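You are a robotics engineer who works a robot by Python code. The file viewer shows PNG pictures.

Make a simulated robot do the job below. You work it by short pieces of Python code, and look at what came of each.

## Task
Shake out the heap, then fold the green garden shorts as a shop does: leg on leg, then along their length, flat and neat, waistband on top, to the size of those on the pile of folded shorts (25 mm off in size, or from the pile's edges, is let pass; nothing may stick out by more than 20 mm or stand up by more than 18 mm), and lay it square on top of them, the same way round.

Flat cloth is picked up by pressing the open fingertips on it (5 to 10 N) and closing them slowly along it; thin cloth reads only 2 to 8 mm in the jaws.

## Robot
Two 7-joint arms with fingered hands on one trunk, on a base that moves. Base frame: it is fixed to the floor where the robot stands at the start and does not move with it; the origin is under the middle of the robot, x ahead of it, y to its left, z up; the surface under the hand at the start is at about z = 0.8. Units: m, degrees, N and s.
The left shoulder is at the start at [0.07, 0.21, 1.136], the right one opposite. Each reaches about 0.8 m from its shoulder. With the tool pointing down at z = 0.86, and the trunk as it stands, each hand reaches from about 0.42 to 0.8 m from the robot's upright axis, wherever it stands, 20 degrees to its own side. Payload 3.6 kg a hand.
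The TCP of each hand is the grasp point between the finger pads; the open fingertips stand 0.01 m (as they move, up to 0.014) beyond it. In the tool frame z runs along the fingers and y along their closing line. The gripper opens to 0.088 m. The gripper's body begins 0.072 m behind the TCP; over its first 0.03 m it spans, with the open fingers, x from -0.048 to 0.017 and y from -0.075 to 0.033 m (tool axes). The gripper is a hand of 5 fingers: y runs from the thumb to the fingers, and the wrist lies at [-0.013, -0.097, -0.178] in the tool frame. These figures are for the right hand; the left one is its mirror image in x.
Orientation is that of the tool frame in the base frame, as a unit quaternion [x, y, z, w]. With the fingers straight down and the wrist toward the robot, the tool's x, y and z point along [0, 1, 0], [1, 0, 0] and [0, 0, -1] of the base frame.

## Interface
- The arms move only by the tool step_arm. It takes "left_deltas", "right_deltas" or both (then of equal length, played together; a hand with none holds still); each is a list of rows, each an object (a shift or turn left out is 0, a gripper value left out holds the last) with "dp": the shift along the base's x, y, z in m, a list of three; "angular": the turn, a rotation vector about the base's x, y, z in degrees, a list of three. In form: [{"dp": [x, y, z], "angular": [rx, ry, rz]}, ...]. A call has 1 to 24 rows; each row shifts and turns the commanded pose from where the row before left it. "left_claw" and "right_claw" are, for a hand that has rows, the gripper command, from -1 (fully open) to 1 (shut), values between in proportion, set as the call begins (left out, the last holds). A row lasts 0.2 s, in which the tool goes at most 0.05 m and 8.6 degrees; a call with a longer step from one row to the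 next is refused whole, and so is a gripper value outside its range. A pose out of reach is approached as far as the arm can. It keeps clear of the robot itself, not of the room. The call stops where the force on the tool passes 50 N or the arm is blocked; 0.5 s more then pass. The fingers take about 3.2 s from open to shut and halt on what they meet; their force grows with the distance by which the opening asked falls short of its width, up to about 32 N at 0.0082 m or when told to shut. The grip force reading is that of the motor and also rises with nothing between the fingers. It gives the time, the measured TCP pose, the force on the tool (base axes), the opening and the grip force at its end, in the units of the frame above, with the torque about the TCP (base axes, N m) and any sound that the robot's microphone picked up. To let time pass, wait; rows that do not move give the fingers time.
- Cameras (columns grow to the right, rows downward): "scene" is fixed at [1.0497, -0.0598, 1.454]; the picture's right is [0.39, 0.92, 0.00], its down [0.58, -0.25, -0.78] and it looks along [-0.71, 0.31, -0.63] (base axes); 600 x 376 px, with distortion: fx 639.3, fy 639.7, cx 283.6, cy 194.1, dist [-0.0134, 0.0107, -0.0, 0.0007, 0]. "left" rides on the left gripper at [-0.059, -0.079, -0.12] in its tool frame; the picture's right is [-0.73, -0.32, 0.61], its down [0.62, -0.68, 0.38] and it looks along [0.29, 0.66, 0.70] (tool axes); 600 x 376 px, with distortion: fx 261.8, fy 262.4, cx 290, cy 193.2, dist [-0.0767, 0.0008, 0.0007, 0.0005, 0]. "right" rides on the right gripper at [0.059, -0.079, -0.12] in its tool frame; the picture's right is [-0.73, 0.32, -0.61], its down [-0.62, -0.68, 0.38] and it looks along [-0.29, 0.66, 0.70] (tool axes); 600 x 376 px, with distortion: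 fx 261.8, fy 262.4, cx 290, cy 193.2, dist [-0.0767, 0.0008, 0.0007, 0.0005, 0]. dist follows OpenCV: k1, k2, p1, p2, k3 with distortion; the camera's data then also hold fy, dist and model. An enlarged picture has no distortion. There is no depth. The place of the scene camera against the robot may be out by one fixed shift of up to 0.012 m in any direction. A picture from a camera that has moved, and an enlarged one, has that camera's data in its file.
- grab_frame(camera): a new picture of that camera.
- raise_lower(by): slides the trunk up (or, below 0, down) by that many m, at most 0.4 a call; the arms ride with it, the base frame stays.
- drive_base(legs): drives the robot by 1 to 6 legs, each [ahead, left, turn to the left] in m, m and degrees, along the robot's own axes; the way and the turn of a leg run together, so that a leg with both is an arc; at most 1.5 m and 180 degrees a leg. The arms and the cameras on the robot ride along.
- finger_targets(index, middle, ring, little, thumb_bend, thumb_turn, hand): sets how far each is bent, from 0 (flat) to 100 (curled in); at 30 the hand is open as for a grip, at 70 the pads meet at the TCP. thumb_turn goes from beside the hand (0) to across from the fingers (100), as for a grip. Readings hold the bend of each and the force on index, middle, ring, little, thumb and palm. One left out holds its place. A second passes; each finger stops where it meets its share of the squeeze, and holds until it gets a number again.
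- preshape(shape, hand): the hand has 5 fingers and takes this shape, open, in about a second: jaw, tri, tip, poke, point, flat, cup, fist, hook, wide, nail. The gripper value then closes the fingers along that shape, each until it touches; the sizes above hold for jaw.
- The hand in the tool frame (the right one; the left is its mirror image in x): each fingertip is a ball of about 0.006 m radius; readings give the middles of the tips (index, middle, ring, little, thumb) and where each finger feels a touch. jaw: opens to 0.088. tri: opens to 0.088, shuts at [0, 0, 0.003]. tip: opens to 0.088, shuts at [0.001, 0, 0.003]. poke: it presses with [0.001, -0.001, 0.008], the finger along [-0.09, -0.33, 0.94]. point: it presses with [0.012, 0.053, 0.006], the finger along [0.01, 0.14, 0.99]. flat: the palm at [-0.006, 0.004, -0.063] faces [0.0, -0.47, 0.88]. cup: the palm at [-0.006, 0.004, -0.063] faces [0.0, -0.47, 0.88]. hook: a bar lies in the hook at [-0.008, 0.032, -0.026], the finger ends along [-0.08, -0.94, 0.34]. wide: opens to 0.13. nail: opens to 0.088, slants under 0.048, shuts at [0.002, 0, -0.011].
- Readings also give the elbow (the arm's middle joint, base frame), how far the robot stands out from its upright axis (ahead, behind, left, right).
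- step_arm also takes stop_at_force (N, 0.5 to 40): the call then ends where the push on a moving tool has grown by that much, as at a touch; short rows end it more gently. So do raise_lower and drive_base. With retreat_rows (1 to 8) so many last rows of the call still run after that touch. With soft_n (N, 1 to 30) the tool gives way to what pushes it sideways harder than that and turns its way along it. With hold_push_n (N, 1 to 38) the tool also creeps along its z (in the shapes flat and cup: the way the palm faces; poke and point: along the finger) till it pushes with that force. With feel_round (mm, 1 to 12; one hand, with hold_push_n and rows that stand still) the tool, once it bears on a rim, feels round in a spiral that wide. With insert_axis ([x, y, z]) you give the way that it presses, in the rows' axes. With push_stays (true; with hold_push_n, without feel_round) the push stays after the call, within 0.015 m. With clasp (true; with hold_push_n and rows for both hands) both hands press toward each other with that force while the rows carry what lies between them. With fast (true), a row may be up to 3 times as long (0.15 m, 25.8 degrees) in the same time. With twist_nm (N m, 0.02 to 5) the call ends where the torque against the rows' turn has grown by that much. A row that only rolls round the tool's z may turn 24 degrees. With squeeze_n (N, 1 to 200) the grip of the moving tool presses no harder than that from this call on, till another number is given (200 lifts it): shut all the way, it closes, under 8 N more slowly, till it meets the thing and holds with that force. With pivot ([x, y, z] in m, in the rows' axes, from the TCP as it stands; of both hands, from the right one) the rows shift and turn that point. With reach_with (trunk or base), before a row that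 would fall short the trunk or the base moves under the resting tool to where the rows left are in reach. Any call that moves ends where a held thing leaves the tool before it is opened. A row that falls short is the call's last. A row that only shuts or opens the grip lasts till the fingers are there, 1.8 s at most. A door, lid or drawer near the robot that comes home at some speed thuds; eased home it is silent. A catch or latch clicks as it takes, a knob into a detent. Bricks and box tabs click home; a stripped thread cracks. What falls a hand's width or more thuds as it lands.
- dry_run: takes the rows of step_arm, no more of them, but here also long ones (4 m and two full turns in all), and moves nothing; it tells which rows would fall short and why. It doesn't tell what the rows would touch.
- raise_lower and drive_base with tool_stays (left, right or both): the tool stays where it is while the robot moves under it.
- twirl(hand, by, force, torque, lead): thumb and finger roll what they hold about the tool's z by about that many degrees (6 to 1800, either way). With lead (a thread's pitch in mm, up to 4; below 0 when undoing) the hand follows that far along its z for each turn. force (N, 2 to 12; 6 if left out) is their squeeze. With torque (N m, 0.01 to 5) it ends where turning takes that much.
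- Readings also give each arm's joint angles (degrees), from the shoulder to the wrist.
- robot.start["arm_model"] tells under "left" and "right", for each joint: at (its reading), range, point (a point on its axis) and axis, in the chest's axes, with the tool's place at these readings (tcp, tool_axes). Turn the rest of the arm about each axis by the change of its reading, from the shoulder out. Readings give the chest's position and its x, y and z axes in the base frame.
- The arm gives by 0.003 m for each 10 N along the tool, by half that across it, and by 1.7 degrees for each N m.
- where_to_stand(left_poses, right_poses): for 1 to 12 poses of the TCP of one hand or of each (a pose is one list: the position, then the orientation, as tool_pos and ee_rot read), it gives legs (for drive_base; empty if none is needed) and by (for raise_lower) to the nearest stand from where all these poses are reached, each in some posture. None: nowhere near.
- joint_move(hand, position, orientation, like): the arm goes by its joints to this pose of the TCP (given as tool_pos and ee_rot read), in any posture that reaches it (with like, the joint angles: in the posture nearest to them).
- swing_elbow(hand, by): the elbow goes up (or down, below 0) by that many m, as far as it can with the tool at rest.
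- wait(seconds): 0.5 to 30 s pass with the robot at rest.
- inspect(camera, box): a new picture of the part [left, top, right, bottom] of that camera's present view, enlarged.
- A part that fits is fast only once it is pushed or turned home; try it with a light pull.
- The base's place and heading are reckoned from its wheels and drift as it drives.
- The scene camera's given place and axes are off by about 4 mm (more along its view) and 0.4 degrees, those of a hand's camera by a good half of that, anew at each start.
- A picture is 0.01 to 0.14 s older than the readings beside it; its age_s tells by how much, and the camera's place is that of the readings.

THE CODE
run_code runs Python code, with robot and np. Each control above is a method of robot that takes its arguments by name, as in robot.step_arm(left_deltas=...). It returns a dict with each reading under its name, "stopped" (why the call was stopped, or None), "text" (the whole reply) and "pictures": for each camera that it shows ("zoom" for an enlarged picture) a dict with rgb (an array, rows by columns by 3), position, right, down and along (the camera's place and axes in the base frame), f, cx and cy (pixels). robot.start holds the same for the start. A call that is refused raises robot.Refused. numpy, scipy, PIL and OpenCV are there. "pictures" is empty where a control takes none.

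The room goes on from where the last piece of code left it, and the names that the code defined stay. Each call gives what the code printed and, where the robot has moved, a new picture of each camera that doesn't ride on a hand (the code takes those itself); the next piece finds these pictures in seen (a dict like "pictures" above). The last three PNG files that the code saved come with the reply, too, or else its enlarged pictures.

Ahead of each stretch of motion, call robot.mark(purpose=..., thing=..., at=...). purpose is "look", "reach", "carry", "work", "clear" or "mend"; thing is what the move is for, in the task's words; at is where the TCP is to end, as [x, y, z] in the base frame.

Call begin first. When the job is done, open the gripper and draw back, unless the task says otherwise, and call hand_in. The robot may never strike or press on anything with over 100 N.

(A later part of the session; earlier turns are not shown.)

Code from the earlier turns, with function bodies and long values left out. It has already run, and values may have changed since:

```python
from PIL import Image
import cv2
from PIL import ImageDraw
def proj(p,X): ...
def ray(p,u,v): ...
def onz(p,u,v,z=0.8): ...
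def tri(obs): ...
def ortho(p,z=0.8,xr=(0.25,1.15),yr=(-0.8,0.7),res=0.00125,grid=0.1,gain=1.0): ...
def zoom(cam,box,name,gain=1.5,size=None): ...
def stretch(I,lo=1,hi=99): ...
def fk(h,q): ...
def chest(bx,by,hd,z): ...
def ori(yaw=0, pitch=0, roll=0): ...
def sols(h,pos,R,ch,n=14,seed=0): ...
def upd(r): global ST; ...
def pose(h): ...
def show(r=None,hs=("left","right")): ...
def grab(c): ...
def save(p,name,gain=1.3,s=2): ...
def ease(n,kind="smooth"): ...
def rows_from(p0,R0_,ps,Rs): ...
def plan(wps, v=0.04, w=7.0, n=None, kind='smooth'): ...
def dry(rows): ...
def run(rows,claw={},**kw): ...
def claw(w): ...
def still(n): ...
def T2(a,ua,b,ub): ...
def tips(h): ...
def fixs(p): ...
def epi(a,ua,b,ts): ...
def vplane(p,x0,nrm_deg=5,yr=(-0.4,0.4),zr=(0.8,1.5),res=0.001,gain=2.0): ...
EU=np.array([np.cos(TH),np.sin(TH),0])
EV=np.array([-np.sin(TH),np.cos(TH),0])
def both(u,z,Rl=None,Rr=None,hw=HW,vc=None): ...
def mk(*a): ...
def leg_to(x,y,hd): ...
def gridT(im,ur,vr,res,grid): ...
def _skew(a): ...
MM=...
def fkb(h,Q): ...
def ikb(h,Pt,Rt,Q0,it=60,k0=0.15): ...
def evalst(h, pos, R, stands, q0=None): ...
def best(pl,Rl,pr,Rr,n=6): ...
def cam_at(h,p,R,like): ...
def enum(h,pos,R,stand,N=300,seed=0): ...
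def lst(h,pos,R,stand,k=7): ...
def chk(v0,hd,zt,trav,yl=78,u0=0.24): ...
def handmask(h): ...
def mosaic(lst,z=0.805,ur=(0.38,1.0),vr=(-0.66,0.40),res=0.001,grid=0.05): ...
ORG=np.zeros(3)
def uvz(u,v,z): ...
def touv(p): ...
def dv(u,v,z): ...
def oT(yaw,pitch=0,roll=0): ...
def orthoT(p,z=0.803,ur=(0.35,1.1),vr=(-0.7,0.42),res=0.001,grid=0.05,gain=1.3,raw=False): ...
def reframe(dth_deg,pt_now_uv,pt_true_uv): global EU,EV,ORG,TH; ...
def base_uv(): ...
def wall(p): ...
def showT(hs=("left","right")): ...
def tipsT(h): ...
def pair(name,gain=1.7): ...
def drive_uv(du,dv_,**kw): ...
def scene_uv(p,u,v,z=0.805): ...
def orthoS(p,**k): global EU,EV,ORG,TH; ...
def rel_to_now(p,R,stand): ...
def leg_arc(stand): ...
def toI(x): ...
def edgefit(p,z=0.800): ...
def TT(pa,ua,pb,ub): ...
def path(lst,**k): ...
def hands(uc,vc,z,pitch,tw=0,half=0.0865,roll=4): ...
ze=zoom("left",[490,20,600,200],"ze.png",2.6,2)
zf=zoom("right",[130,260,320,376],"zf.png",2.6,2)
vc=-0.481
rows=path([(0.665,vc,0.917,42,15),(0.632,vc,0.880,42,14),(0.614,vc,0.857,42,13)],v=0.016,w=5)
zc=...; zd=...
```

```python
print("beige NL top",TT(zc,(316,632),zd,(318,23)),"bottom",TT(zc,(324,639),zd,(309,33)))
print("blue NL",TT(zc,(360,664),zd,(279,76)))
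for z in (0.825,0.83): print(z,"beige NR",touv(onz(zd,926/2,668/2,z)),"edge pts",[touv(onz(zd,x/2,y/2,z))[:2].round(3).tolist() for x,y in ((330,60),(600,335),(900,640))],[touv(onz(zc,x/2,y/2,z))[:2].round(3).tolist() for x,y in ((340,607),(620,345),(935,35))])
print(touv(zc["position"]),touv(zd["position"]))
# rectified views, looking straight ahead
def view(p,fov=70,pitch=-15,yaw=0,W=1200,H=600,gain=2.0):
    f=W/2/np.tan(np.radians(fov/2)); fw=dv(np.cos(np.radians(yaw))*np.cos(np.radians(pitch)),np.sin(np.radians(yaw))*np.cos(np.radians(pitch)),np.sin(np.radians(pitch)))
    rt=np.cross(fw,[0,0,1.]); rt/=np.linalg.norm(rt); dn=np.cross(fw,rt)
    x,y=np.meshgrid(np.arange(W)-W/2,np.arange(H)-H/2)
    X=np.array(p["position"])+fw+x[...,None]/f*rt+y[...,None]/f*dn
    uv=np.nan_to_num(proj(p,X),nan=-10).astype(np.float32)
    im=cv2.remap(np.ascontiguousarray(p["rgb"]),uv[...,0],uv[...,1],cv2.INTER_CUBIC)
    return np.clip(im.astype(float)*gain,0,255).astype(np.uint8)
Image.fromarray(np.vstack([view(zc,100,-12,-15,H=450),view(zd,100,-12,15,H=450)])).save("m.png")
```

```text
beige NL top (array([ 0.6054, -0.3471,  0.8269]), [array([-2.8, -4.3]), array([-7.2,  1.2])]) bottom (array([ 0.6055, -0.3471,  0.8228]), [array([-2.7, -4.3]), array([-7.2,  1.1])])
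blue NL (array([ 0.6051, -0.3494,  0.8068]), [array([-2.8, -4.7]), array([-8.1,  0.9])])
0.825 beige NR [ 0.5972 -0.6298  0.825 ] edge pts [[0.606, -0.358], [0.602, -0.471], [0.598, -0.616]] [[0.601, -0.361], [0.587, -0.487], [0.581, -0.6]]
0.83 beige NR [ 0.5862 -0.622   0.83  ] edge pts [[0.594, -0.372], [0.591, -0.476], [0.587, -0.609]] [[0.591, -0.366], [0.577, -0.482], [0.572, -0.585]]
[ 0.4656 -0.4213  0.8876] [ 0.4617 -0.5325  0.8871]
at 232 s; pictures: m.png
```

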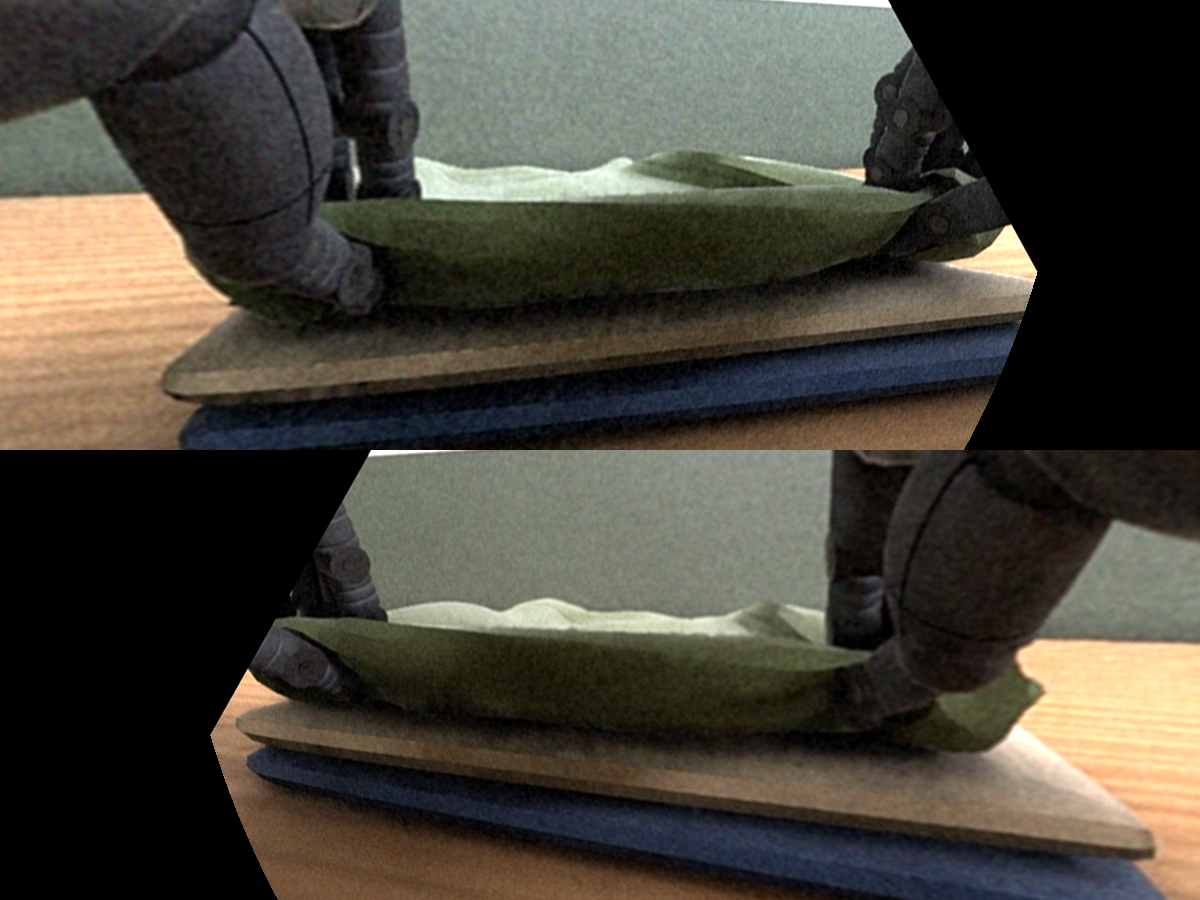

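```python
H1=hands(0.560,vc,0.915,40,13)
robot.mark(purpose="clear",thing="green garden shorts, laid on the pile",at=[float(x) for x in H1["right"][0]])
P=[(0.6135,0.8575),(0.612,0.858),(0.610,0.860),(0.607,0.862),(0.603,0.865),(0.597,0.870),(0.589,0.878),(0.579,0.889),(0.569,0.902),(0.562,0.912),(0.560,0.915)]
rows={}
for h in ("left","right"):
    Hs=[hands(u,vc,z,42-2*i/(len(P)-1),13)[h] for i,(u,z) in enumerate(P)]
    p,R=pose(h); rows[h]=rows_from(p,R,np.array([x[0] for x in Hs]),np.array([x[1] for x in Hs]))
if dry(rows):
    run(rows,{"left":claw(0.045),"right":claw(0.045)}); showT()
    a,b=pair("p.png")
    zc=zoom("left",[300,0,600,376],"zc.png",1.9,2); zd=zoom("right",[0,0,300,376],"zd.png",1.9,2)
    Image.fromarray(np.vstack([view(zc,90,-15,-15,H=450),view(zd,90,-15,10,H=450)])).save("m.png")
```

```text
dry: 11 rows: every row is in reach
  >> ["left joints allow a turn about the tool's z of: [240.0, -20.0]", "right joints allow a turn about the tool's z of: [80.0, -240.0]"]
t 235.3 stopped None base (array([ 0.218 , -0.4904]), np.float64(0.7)) chest z 1.2997
  left [ 0.5622 -0.3939  0.9145] ypr [-18.3  39.8   6.7] F [-1.0, -2.9, 1.1] w 0.0453 g 0.0
     q [-37.0, 15.7, -23.2, 124.4, -63.0, -15.9, 57.8] elbow [ 0.124 -0.212  1.046]
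  right [ 0.558  -0.5673  0.9143] ypr [15.5 39.5 -6.9] F [1.7, -0.1, -1.9] w 0.0442 g 0.1
     q [0.0, 42.0, -73.1, 123.7, -67.3, -66.1, 86.4] elbow [ 0.303 -0.886  1.053]
zc.png (377, 600, 3)
zd.png (377, 600, 3)
at 235 s; pictures: scene, zc.png, zd.png, m.png
```

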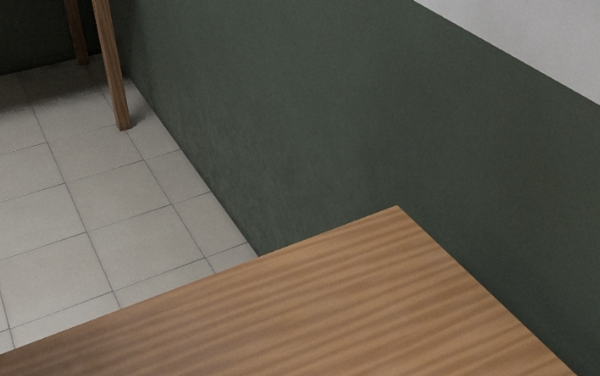

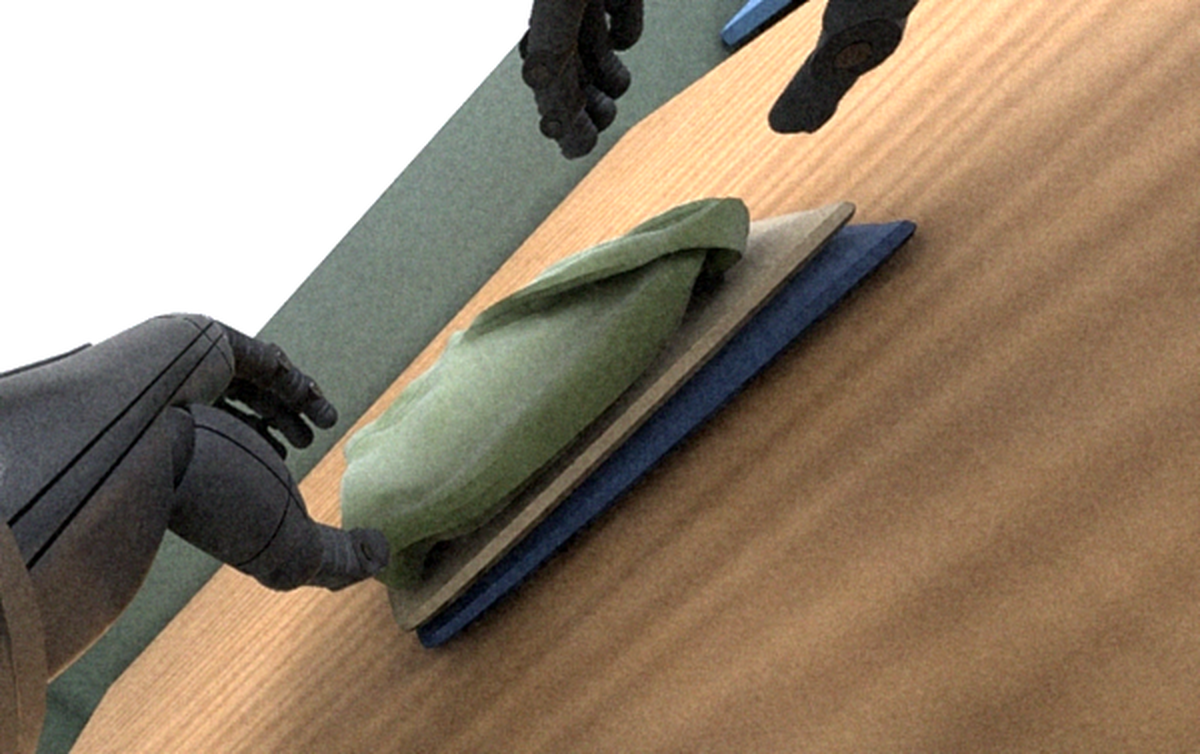

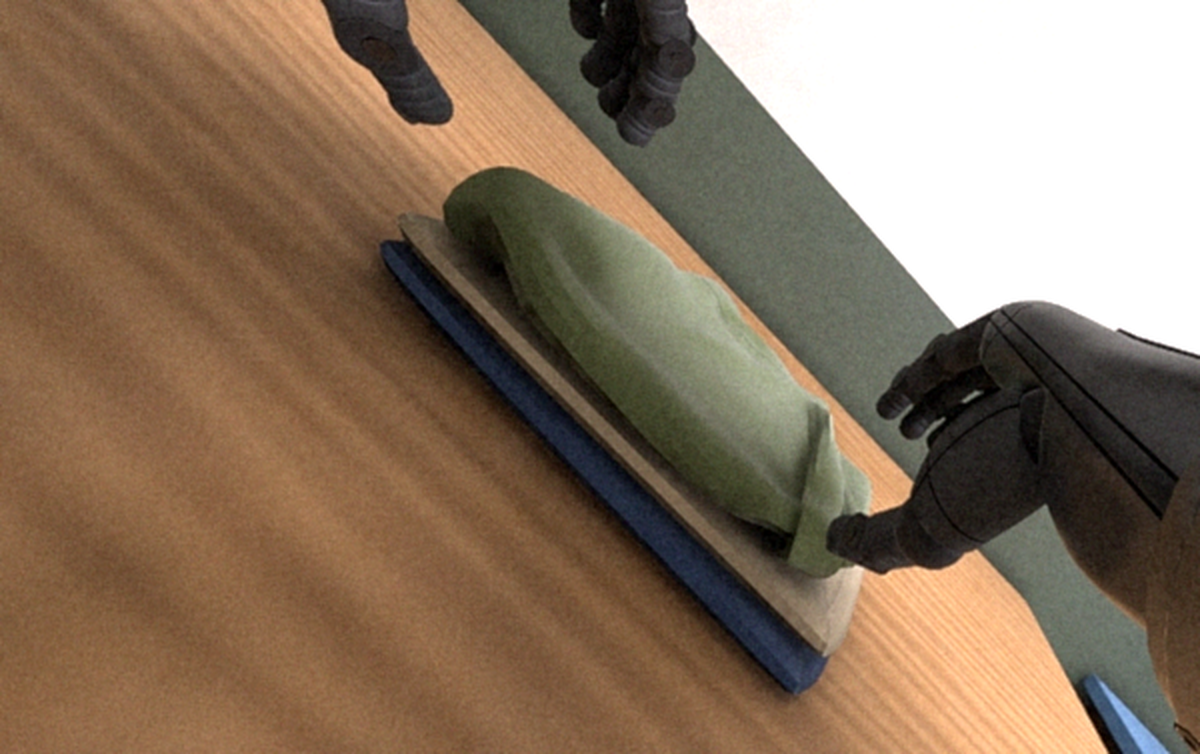

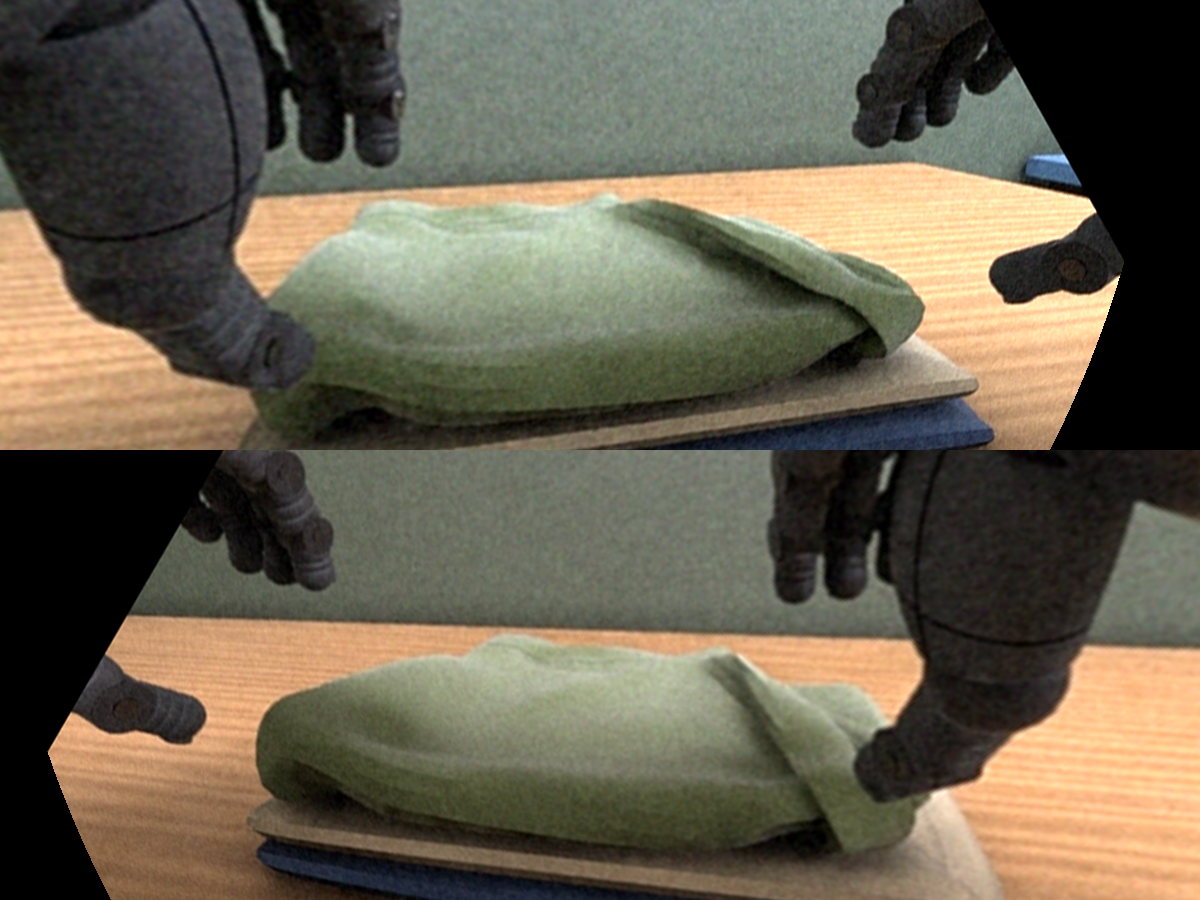

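```python
for u0,z0,p0,hf,tw in ((0.64,1.04,5,0.13,10),(0.66,1.04,0,0.13,10),(0.64,1.02,0,0.14,15),(0.68,1.06,0,0.14,15),(0.62,1.02,10,0.14,15)):
    H=hands(u0,-0.495,z0,p0,tw,hf,6)
    print(u0,z0,p0,hf,tw); dry(plan({h:[H[h]] for h in H}))
print(robot.start["arm_model"]["left"] if False else np.degrees(MM["left"]["rg"]).round(0).tolist())
```

```text
0.64 1.04 5 0.13 10
dry: 7 rows: every row is in reach
0.66 1.04 0 0.13 10
dry: 8 rows: every row is in reach
0.64 1.02 0 0.14 15
dry: 8 rows: every row is in reach
0.68 1.06 0 0.14 15
dry: 8 rows: every row is in reach
0.62 1.02 10 0.14 15
dry: 6 rows: right hand would fall short: row 5 (row 5: joint 4 at its end (1 is at the shoulder); short by 0.019 m and 4.0 degrees; the last pose is in reach with the trunk moved by 0.05 m; with reach_with the robot looks for a place from which the rows are in reach)
[[-66.0, 170.0], [-23.0, 147.0], [-147.0, 147.0], [2.0, 144.0], [-164.0, 164.0], [-81.0, 81.0], [-172.0, 172.0]]
at 235 s; pictures: scene
```

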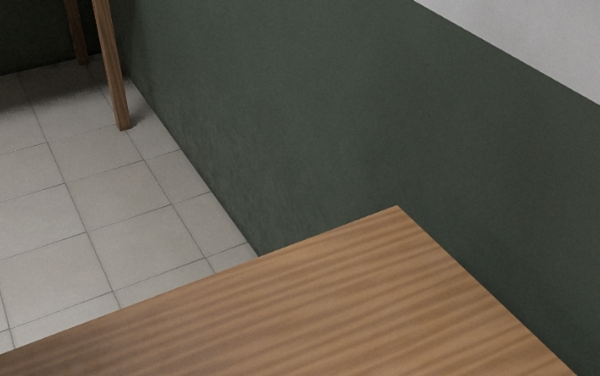

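```python
def campred(h,p,R):
    pic={"left":a,"right":b}[h]; p0,R0_=pose(h); M=R@R0_.T; q=dict(pic)
    q["position"]=p+M@(np.array(pic["position"])-p0)
    for k in ("right","down","along"): q[k]=M@np.array(pic[k])
    return q
PC=[(0.60,-0.35),(0.865,-0.355),(0.86,-0.55),(0.79,-0.66),(0.595,-0.63)]
for u0,z0,p0,hf,tw in ((0.64,1.02,0,0.14,15),(0.64,1.02,2,0.17,15),(0.63,1.03,3,0.16,10),(0.64,1.04,3,0.15,5)):
    H=hands(u0,-0.495,z0,p0,tw,hf,6); print(u0,z0,p0,hf,tw); dry(plan({h:[H[h]] for h in H}))
    for h in H:
        q=campred(h,*H[h]); mk=handmask(h); o=[]
        for c in PC:
            x,y=proj(q,uvz(c[0],c[1],0.85)); 
            o.append((int(x),int(y),"ok" if 0<=x<600 and 0<=y<376 and mk[int(y),int(x),0]>250 else "--"))
        print("   ",h,o)
```

```text
0.64 1.02 0 0.14 15
dry: 8 rows: every row is in reach
    left [(411, 331, 'ok'), (279, 194, '--'), (360, 106, 'ok'), (440, 65, 'ok'), (586, 121, 'ok')]
    right [(-9, 116, '--'), (182, 65, 'ok'), (261, 151, 'ok'), (286, 225, 'ok'), (166, 323, 'ok')]
0.64 1.02 2 0.17 15
dry: 7 rows: every row is in reach
    left [(437, 313, 'ok'), (296, 184, '--'), (376, 97, 'ok'), (457, 55, 'ok'), (605, 103, '--')]
    right [(-26, 99, '--'), (166, 57, 'ok'), (244, 141, 'ok'), (268, 213, 'ok'), (139, 305, 'ok')]
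0.63 1.03 3 0.16 10
dry: 7 rows: every row is in reach
    left [(423, 319, 'ok'), (301, 182, '--'), (387, 101, 'ok'), (471, 63, 'ok'), (613, 125, '--')]
    right [(-36, 121, '--'), (152, 61, 'ok'), (236, 142, 'ok'), (265, 212, 'ok'), (153, 311, 'ok')]
0.64 1.04 3 0.15 5
dry: 8 rows: every row is in reach
    left [(420, 337, 'ok'), (310, 184, 'ok'), (403, 106, 'ok'), (495, 73, 'ok'), (633, 157, '--')]
    right [(-55, 153, '--'), (130, 67, 'ok'), (225, 146, 'ok'), (259, 216, 'ok'), (155, 330, 'ok')]
at 235 s; pictures: scene
```

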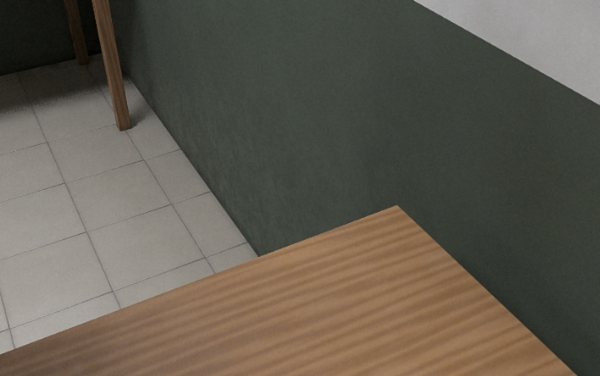

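```python
H=hands(0.635,-0.49,1.035,2,12,0.15,6)
rows=plan({h:[H[h]] for h in H})
if dry(rows):
    robot.mark(purpose="look",thing="green garden shorts on the pile",at=[float(x) for x in H["right"][0]])
    run(rows); showT()
    a,b=pair("p.png")
    zc=zoom("left",[280,30,600,376],"zc.png",1.7,2); zd=zoom("right",[0,30,320,376],"zd.png",1.7,2)
    ia=np.array(toI(orthoT(zc,0.85,(0.55,0.92),(-0.72,-0.30),res=0.0007,gain=1.7,grid=0.05))); ib=np.array(toI(orthoT(zd,0.85,(0.55,0.92),(-0.72,-0.30),res=0.0007,gain=1.7)))
    Image.fromarray(np.hstack([ia,ib])).save("m.png")
```

```text
dry: 7 rows: every row is in reach
  >> ["left joints allow a turn about the tool's z of: [220.0, 0.0]", "right joints allow a turn about the tool's z of: [10.0, -230.0]"]
t 237.2 stopped None base (array([ 0.218 , -0.4904]), np.float64(0.7)) chest z 1.3
  left [ 0.6383 -0.3402  1.0342] ypr [-13.8   2.9  -5.6] F [-0.8, -0.7, 0.0] w 0.0453 g 0.1
     q [20.8, 47.8, -34.1, 137.1, 33.0, -80.7, 44.3] elbow [ 0.381 -0.062  1.105]
  right [ 0.6317 -0.6398  1.0353] ypr [10.3  3.1  5.3] F [-0.1, -0.6, 0.2] w 0.0442 g 0.1
     q [32.6, 58.4, -50.3, 140.6, 31.0, -77.3, 61.7] elbow [ 0.408 -0.949  1.159]
zc.png (377, 600, 3)
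zd.png (377, 600, 3)
at 237 s; pictures: scene, zc.png, zd.png, m.png
```

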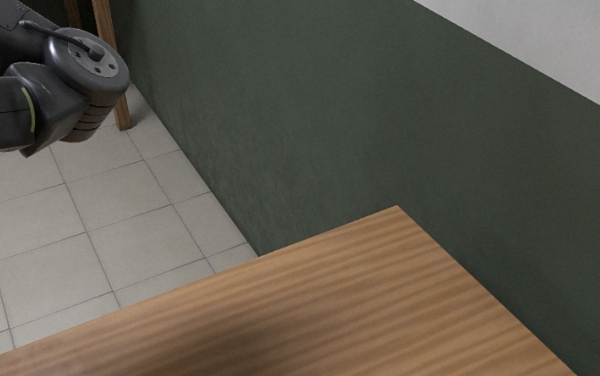

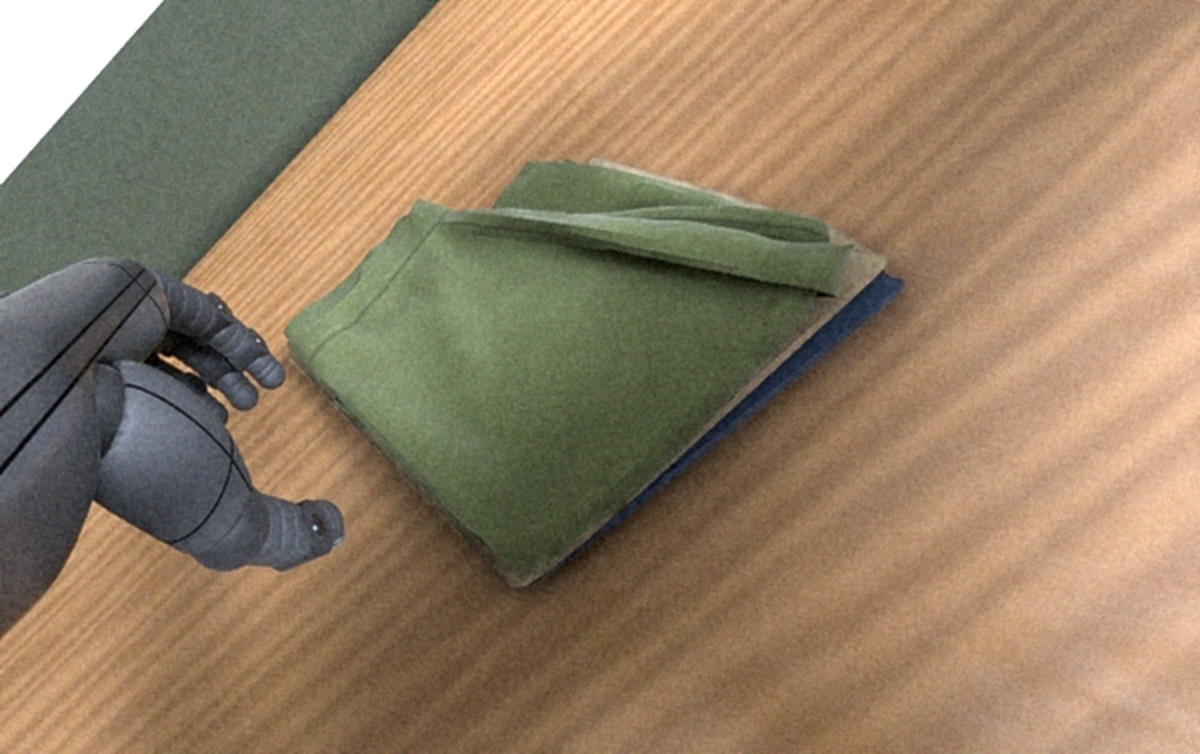

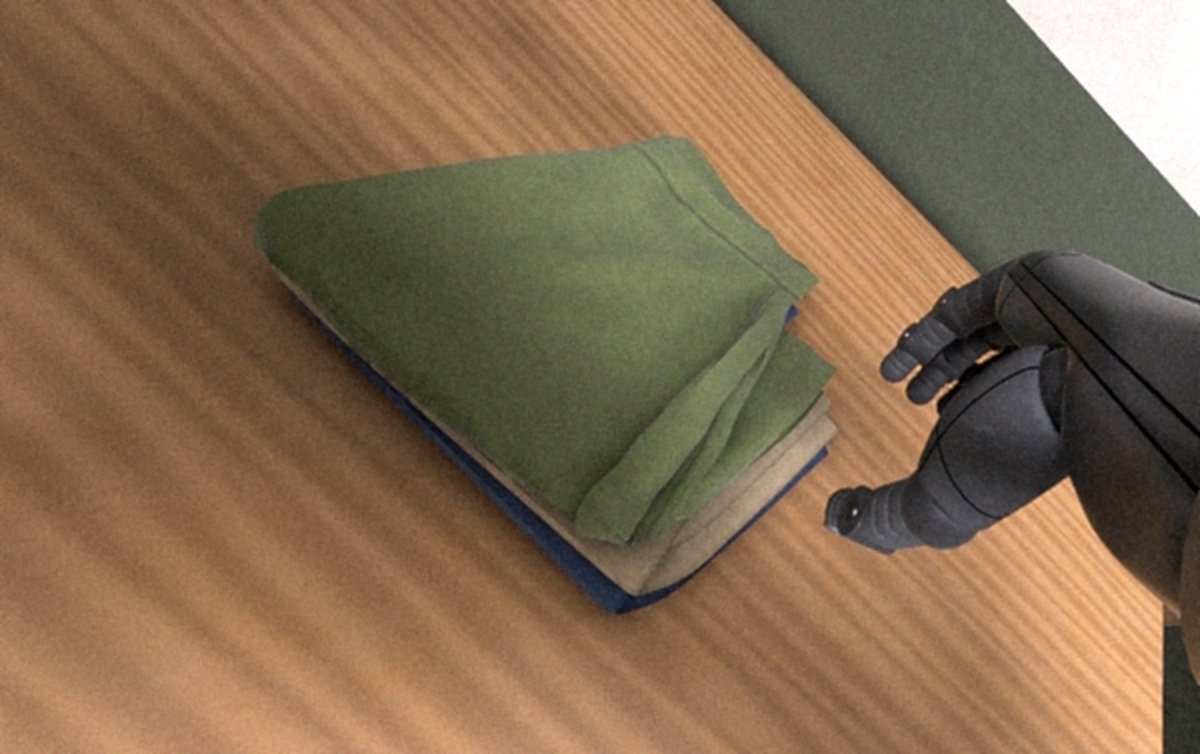

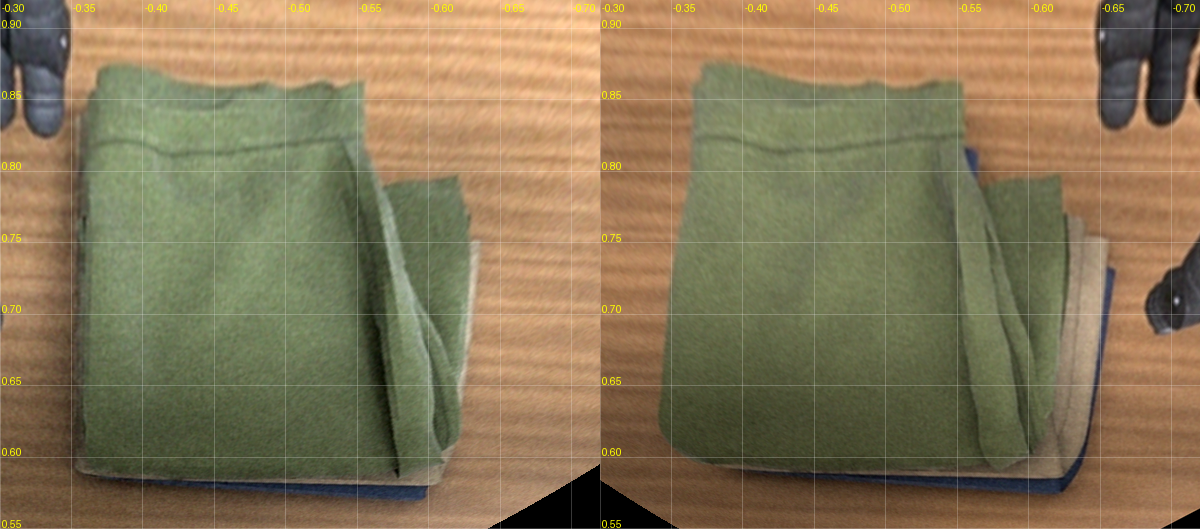

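```python
def zavg(cam,box,n=6):
    acc=None
    for i in range(n):
        p=robot.inspect(camera=cam,box=box)["pictures"]["zoom"]
        acc=p["rgb"].astype(np.float32) if acc is None else acc+p["rgb"]
    q=dict(p); q["f32"]=acc/n; q["rgb"]=np.clip(acc/n+0.5,0,255).astype(np.uint8); return q
def boxfor(pic,pts,m=6):
    uv=np.array([proj(pic,uvz(*x)) for x in pts]); l,t=uv.min(0)-m; r_,b_=uv.max(0)+m
    return [int(max(0,l)),int(max(0,t)),int(min(600,r_)),int(min(376,b_))]
def sv(p,name,gain=1.8,size=2):
    im=np.clip(p.get("f32",p["rgb"])*gain,0,255).astype(np.uint8); I=Image.fromarray(im); I.resize((I.width*size,I.height*size),Image.LANCZOS).save(name)
RP=[(0.59,-0.56,0.85),(0.59,-0.63,0.83),(0.80,-0.66,0.83),(0.87,-0.54,0.86)]
ze=zavg("left",boxfor(a,RP)); zf=zavg("right",boxfor(b,RP)); sv(ze,"ze.png",2.0); sv(zf,"zf.png",2.0)
RP2=[(0.59,-0.55,0.86),(0.59,-0.63,0.83),(0.70,-0.65,0.83),(0.70,-0.55,0.86)]
zg=zavg("right",boxfor(b,RP2)); sv(zg,"zg.png",2.3)
```

```text
at 237 s; pictures: ze.png, zf.png, zg.png
```

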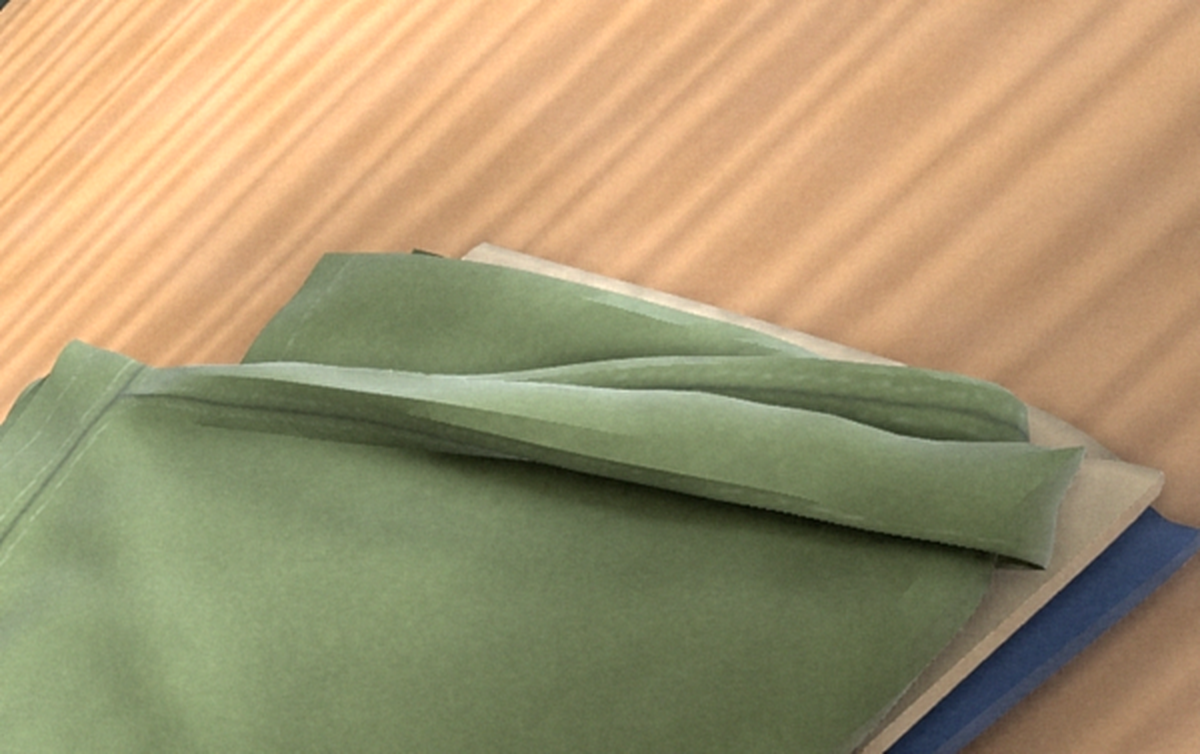

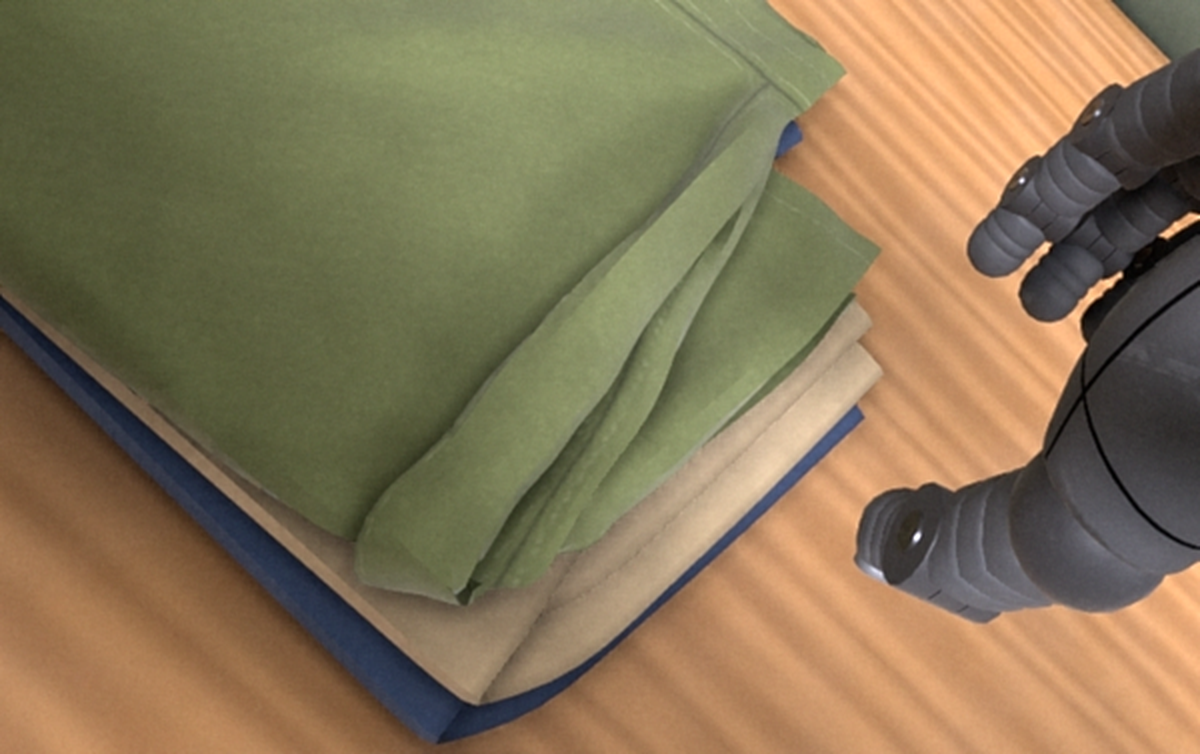

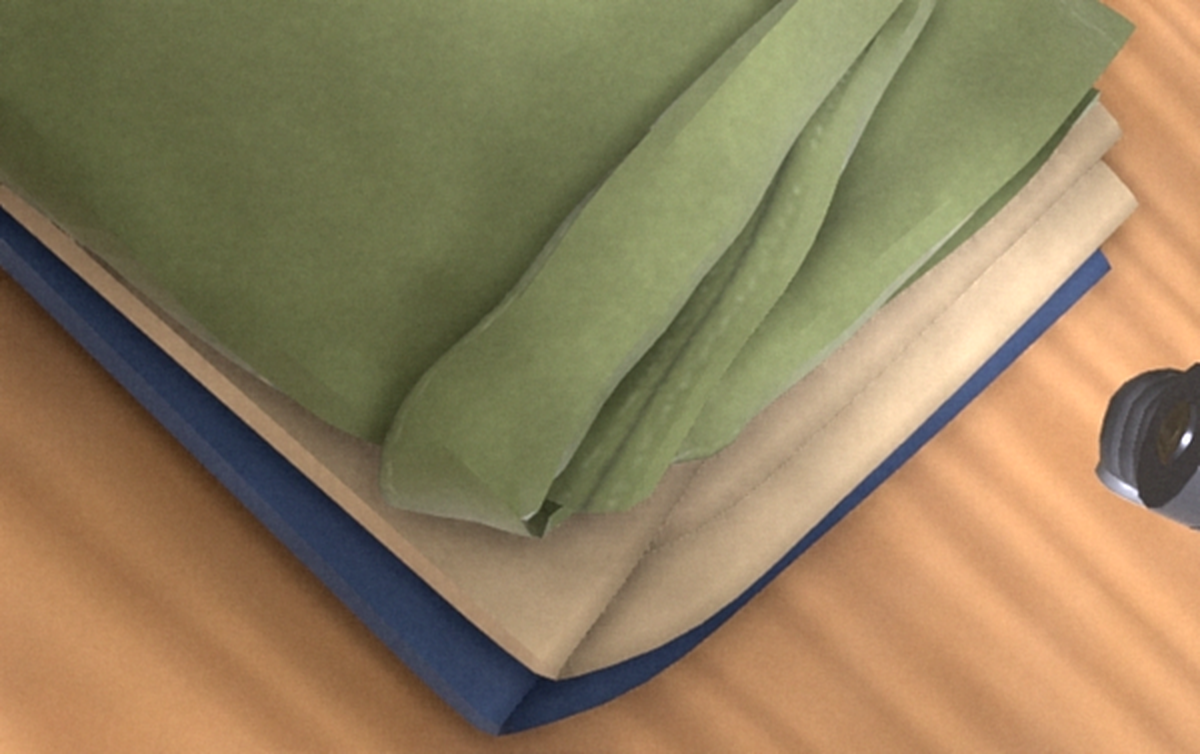

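```python
def tiles(cam,pic,us,vs,n=5):
    out=[]
    for u0,u1 in us:
        for v0,v1 in vs:
            bx=boxfor(pic,[(u,v,z) for u in (u0,u1) for v in (v0,v1) for z in (0.83,0.87)],2)
            if bx[2]-bx[0]>20 and bx[3]-bx[1]>20: out.append(zavg(cam,bx,n))
    return out
US=[(0.58,0.73),(0.73,0.88)]; VS=[(-0.34,-0.50),(-0.50,-0.67)]
TA=tiles("left",a,US,VS); TB=tiles("right",b,US,VS)
def orthoF(ps,z,ur,vr,res,off=(0,0)):
    us=np.arange(ur[1],ur[0],-res)+off[0]; vs=np.arange(vr[1],vr[0],-res)+off[1]; V,U=np.meshgrid(vs,us)
    zz=np.broadcast_to(z,U.shape)
    X=ORG+U[...,None]*EU+V[...,None]*EV+zz[...,None]*np.array([0,0,1.0])
    acc=np.zeros(U.shape+(3,),np.float32); w=np.zeros(U.shape,np.float32)
    for p in ps:
        uv=np.nan_to_num(proj(p,X),nan=-10).astype(np.float32); Hh,Ww=p["rgb"].shape[:2]
        ww=np.clip(np.minimum(np.minimum(uv[...,0],Ww-1-uv[...,0]),np.minimum(uv[...,1],Hh-1-uv[...,1]))/40,0,1)
        acc+=cv2.remap(p["f32"],uv[...,0],uv[...,1],cv2.INTER_LINEAR)*ww[...,None]; w+=ww
    return acc/np.maximum(w,1e-6)[...,None]
UR=(0.57,0.89); VR=(-0.68,-0.33); RES=0.0006
def hp(im,s1=1.0,s2=5):
    g=np.log(im.mean(2)+5); return cv2.GaussianBlur(g,(0,0),s1)-cv2.GaussianBlur(g,(0,0),s2)
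A=orthoF(TA,0.85,UR,VR,RES); B=orthoF(TB,0.85,UR,VR,RES)
Image.fromarray(np.clip(np.hstack([hp(A),hp(B)])*5000+128,0,255).astype(np.uint8)).save("hp.png")
Image.fromarray(np.clip(np.hstack([A,B])*1.9,0,255).astype(np.uint8)).save("m.png")
```

```text
at 237 s; pictures: hp.png, m.png
```

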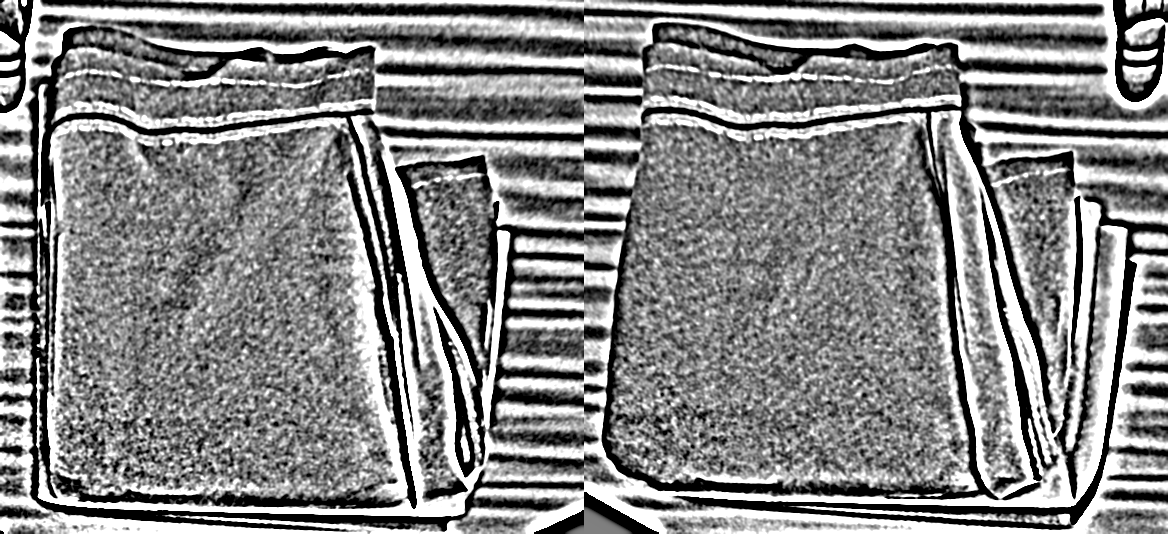

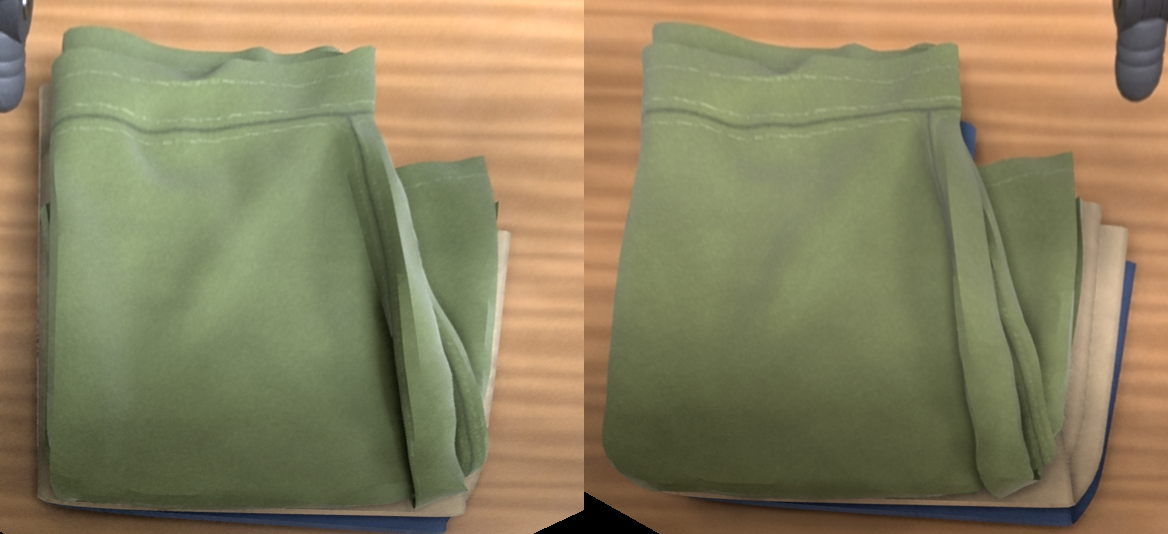

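```python
def hp2(im):
    h=hp(im,1.2,5); s_=np.sqrt(cv2.GaussianBlur(h*h,(0,0),5))+1e-3; return h/s_
def sweep(TA,TB,offs,zs=np.arange(0.80,0.895,0.001),sig=11,ur=None,vr=None):
    ur=ur or UR; vr=vr or VR
    best=None; C=[]
    for z in zs:
        A=hp2(orthoF(TA,z,ur,vr,RES)); B=hp2(orthoF(TB,z,ur,vr,RES))
        c=None
        cs=[]
        for o in offs:
            Bs=np.roll(B,o,0); cs.append(cv2.GaussianBlur(A*Bs,(0,0),sig))
        C.append(np.array(cs)[:,::3,::3])
    return np.array(C),zs
import time; t0=time.time()
offs=list(range(0,12))
C,zs_=sweep(TA,TB,offs,zs=np.arange(0.815,0.89,0.0012))
print(time.time()-t0)
mx=C.max(0); print([ (o,round(float(mx[i,40:150,25:110].mean()),3)) for i,o in enumerate(offs)])
```

```text
13.237722873687744
[(0, 0.178), (1, 0.185), (2, 0.194), (3, 0.208), (4, 0.231), (5, 0.266), (6, 0.307), (7, 0.343), (8, 0.351), (9, 0.322), (10, 0.275), (11, 0.226)]
at 237 s; pictures: none, as the robot has not moved
```

```python
from scipy import ndimage as ndi
def hmap(C,zs_,sel,name,ur=None,vr=None,thr=0.2):
    ur=ur or UR; vr=vr or VR
    c=C[sel].max(0); c=ndi.gaussian_filter(c,(0.7,1,1))
    zi=c.argmax(0); conf=c.max(0); Zm=zs_[zi]
    col=cv2.applyColorMap(np.clip((Zm-0.82)/0.06*255,0,255).astype(np.uint8),cv2.COLORMAP_TURBO)[...,::-1].copy(); col[conf<thr]=0
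    col=cv2.resize(col,None,fx=4.5,fy=4.5,interpolation=cv2.INTER_NEAREST)
    I=gridT(col,ur,vr,RES*3/4.5,0.05); D=ImageDraw.Draw(I)
    for i in range(6,Zm.shape[0],11):
        for j in range(5,Zm.shape[1],9):
            if conf[i,j]>thr: D.text((j*4.5-6,i*4.5-5),"%d"%round((Zm[i,j]-0.8)*1000),fill=(255,255,255))
    I.save(name); return Zm,conf
Zm,conf=hmap(C,zs_,slice(6,10),"h.png")
```

```text
at 237 s; pictures: h.png
```

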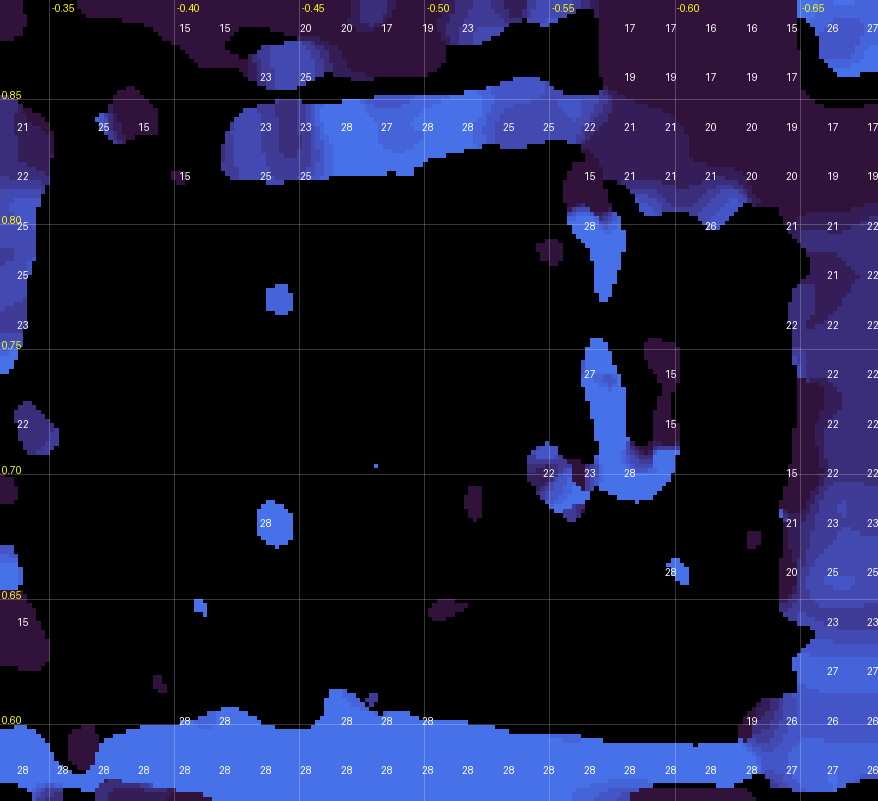

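```python
def hmap(C,zs_,sel,name,ur=None,vr=None,thr=0.17):
    ur=ur or UR; vr=vr or VR
    c=C[:,sel].max(1); c=ndi.gaussian_filter(c,(0.7,1,1))
    zi=c.argmax(0); conf=c.max(0); Zm=zs_[zi]
    col=cv2.applyColorMap(np.clip((Zm-0.82)/0.06*255,0,255).astype(np.uint8),cv2.COLORMAP_TURBO)[...,::-1].copy(); col[conf<thr]=0
    col=cv2.resize(col,None,fx=4.5,fy=4.5,interpolation=cv2.INTER_NEAREST)
    I=gridT(col,ur,vr,RES*3/4.5,0.05); D=ImageDraw.Draw(I)
    for i in range(6,Zm.shape[0],9):
        for j in range(5,Zm.shape[1],7):
            if conf[i,j]>thr: D.text((j*4.5-6,i*4.5-5),"%d"%round((Zm[i,j]-0.8)*1000),fill=(0,0,0) if 0.832<Zm[i,j]<0.872 else (255,255,255))
    I.save(name); return Zm,conf
Zm,conf=hmap(C,zs_,slice(6,10),"h.png")
```

```text
at 237 s; pictures: h.png
```

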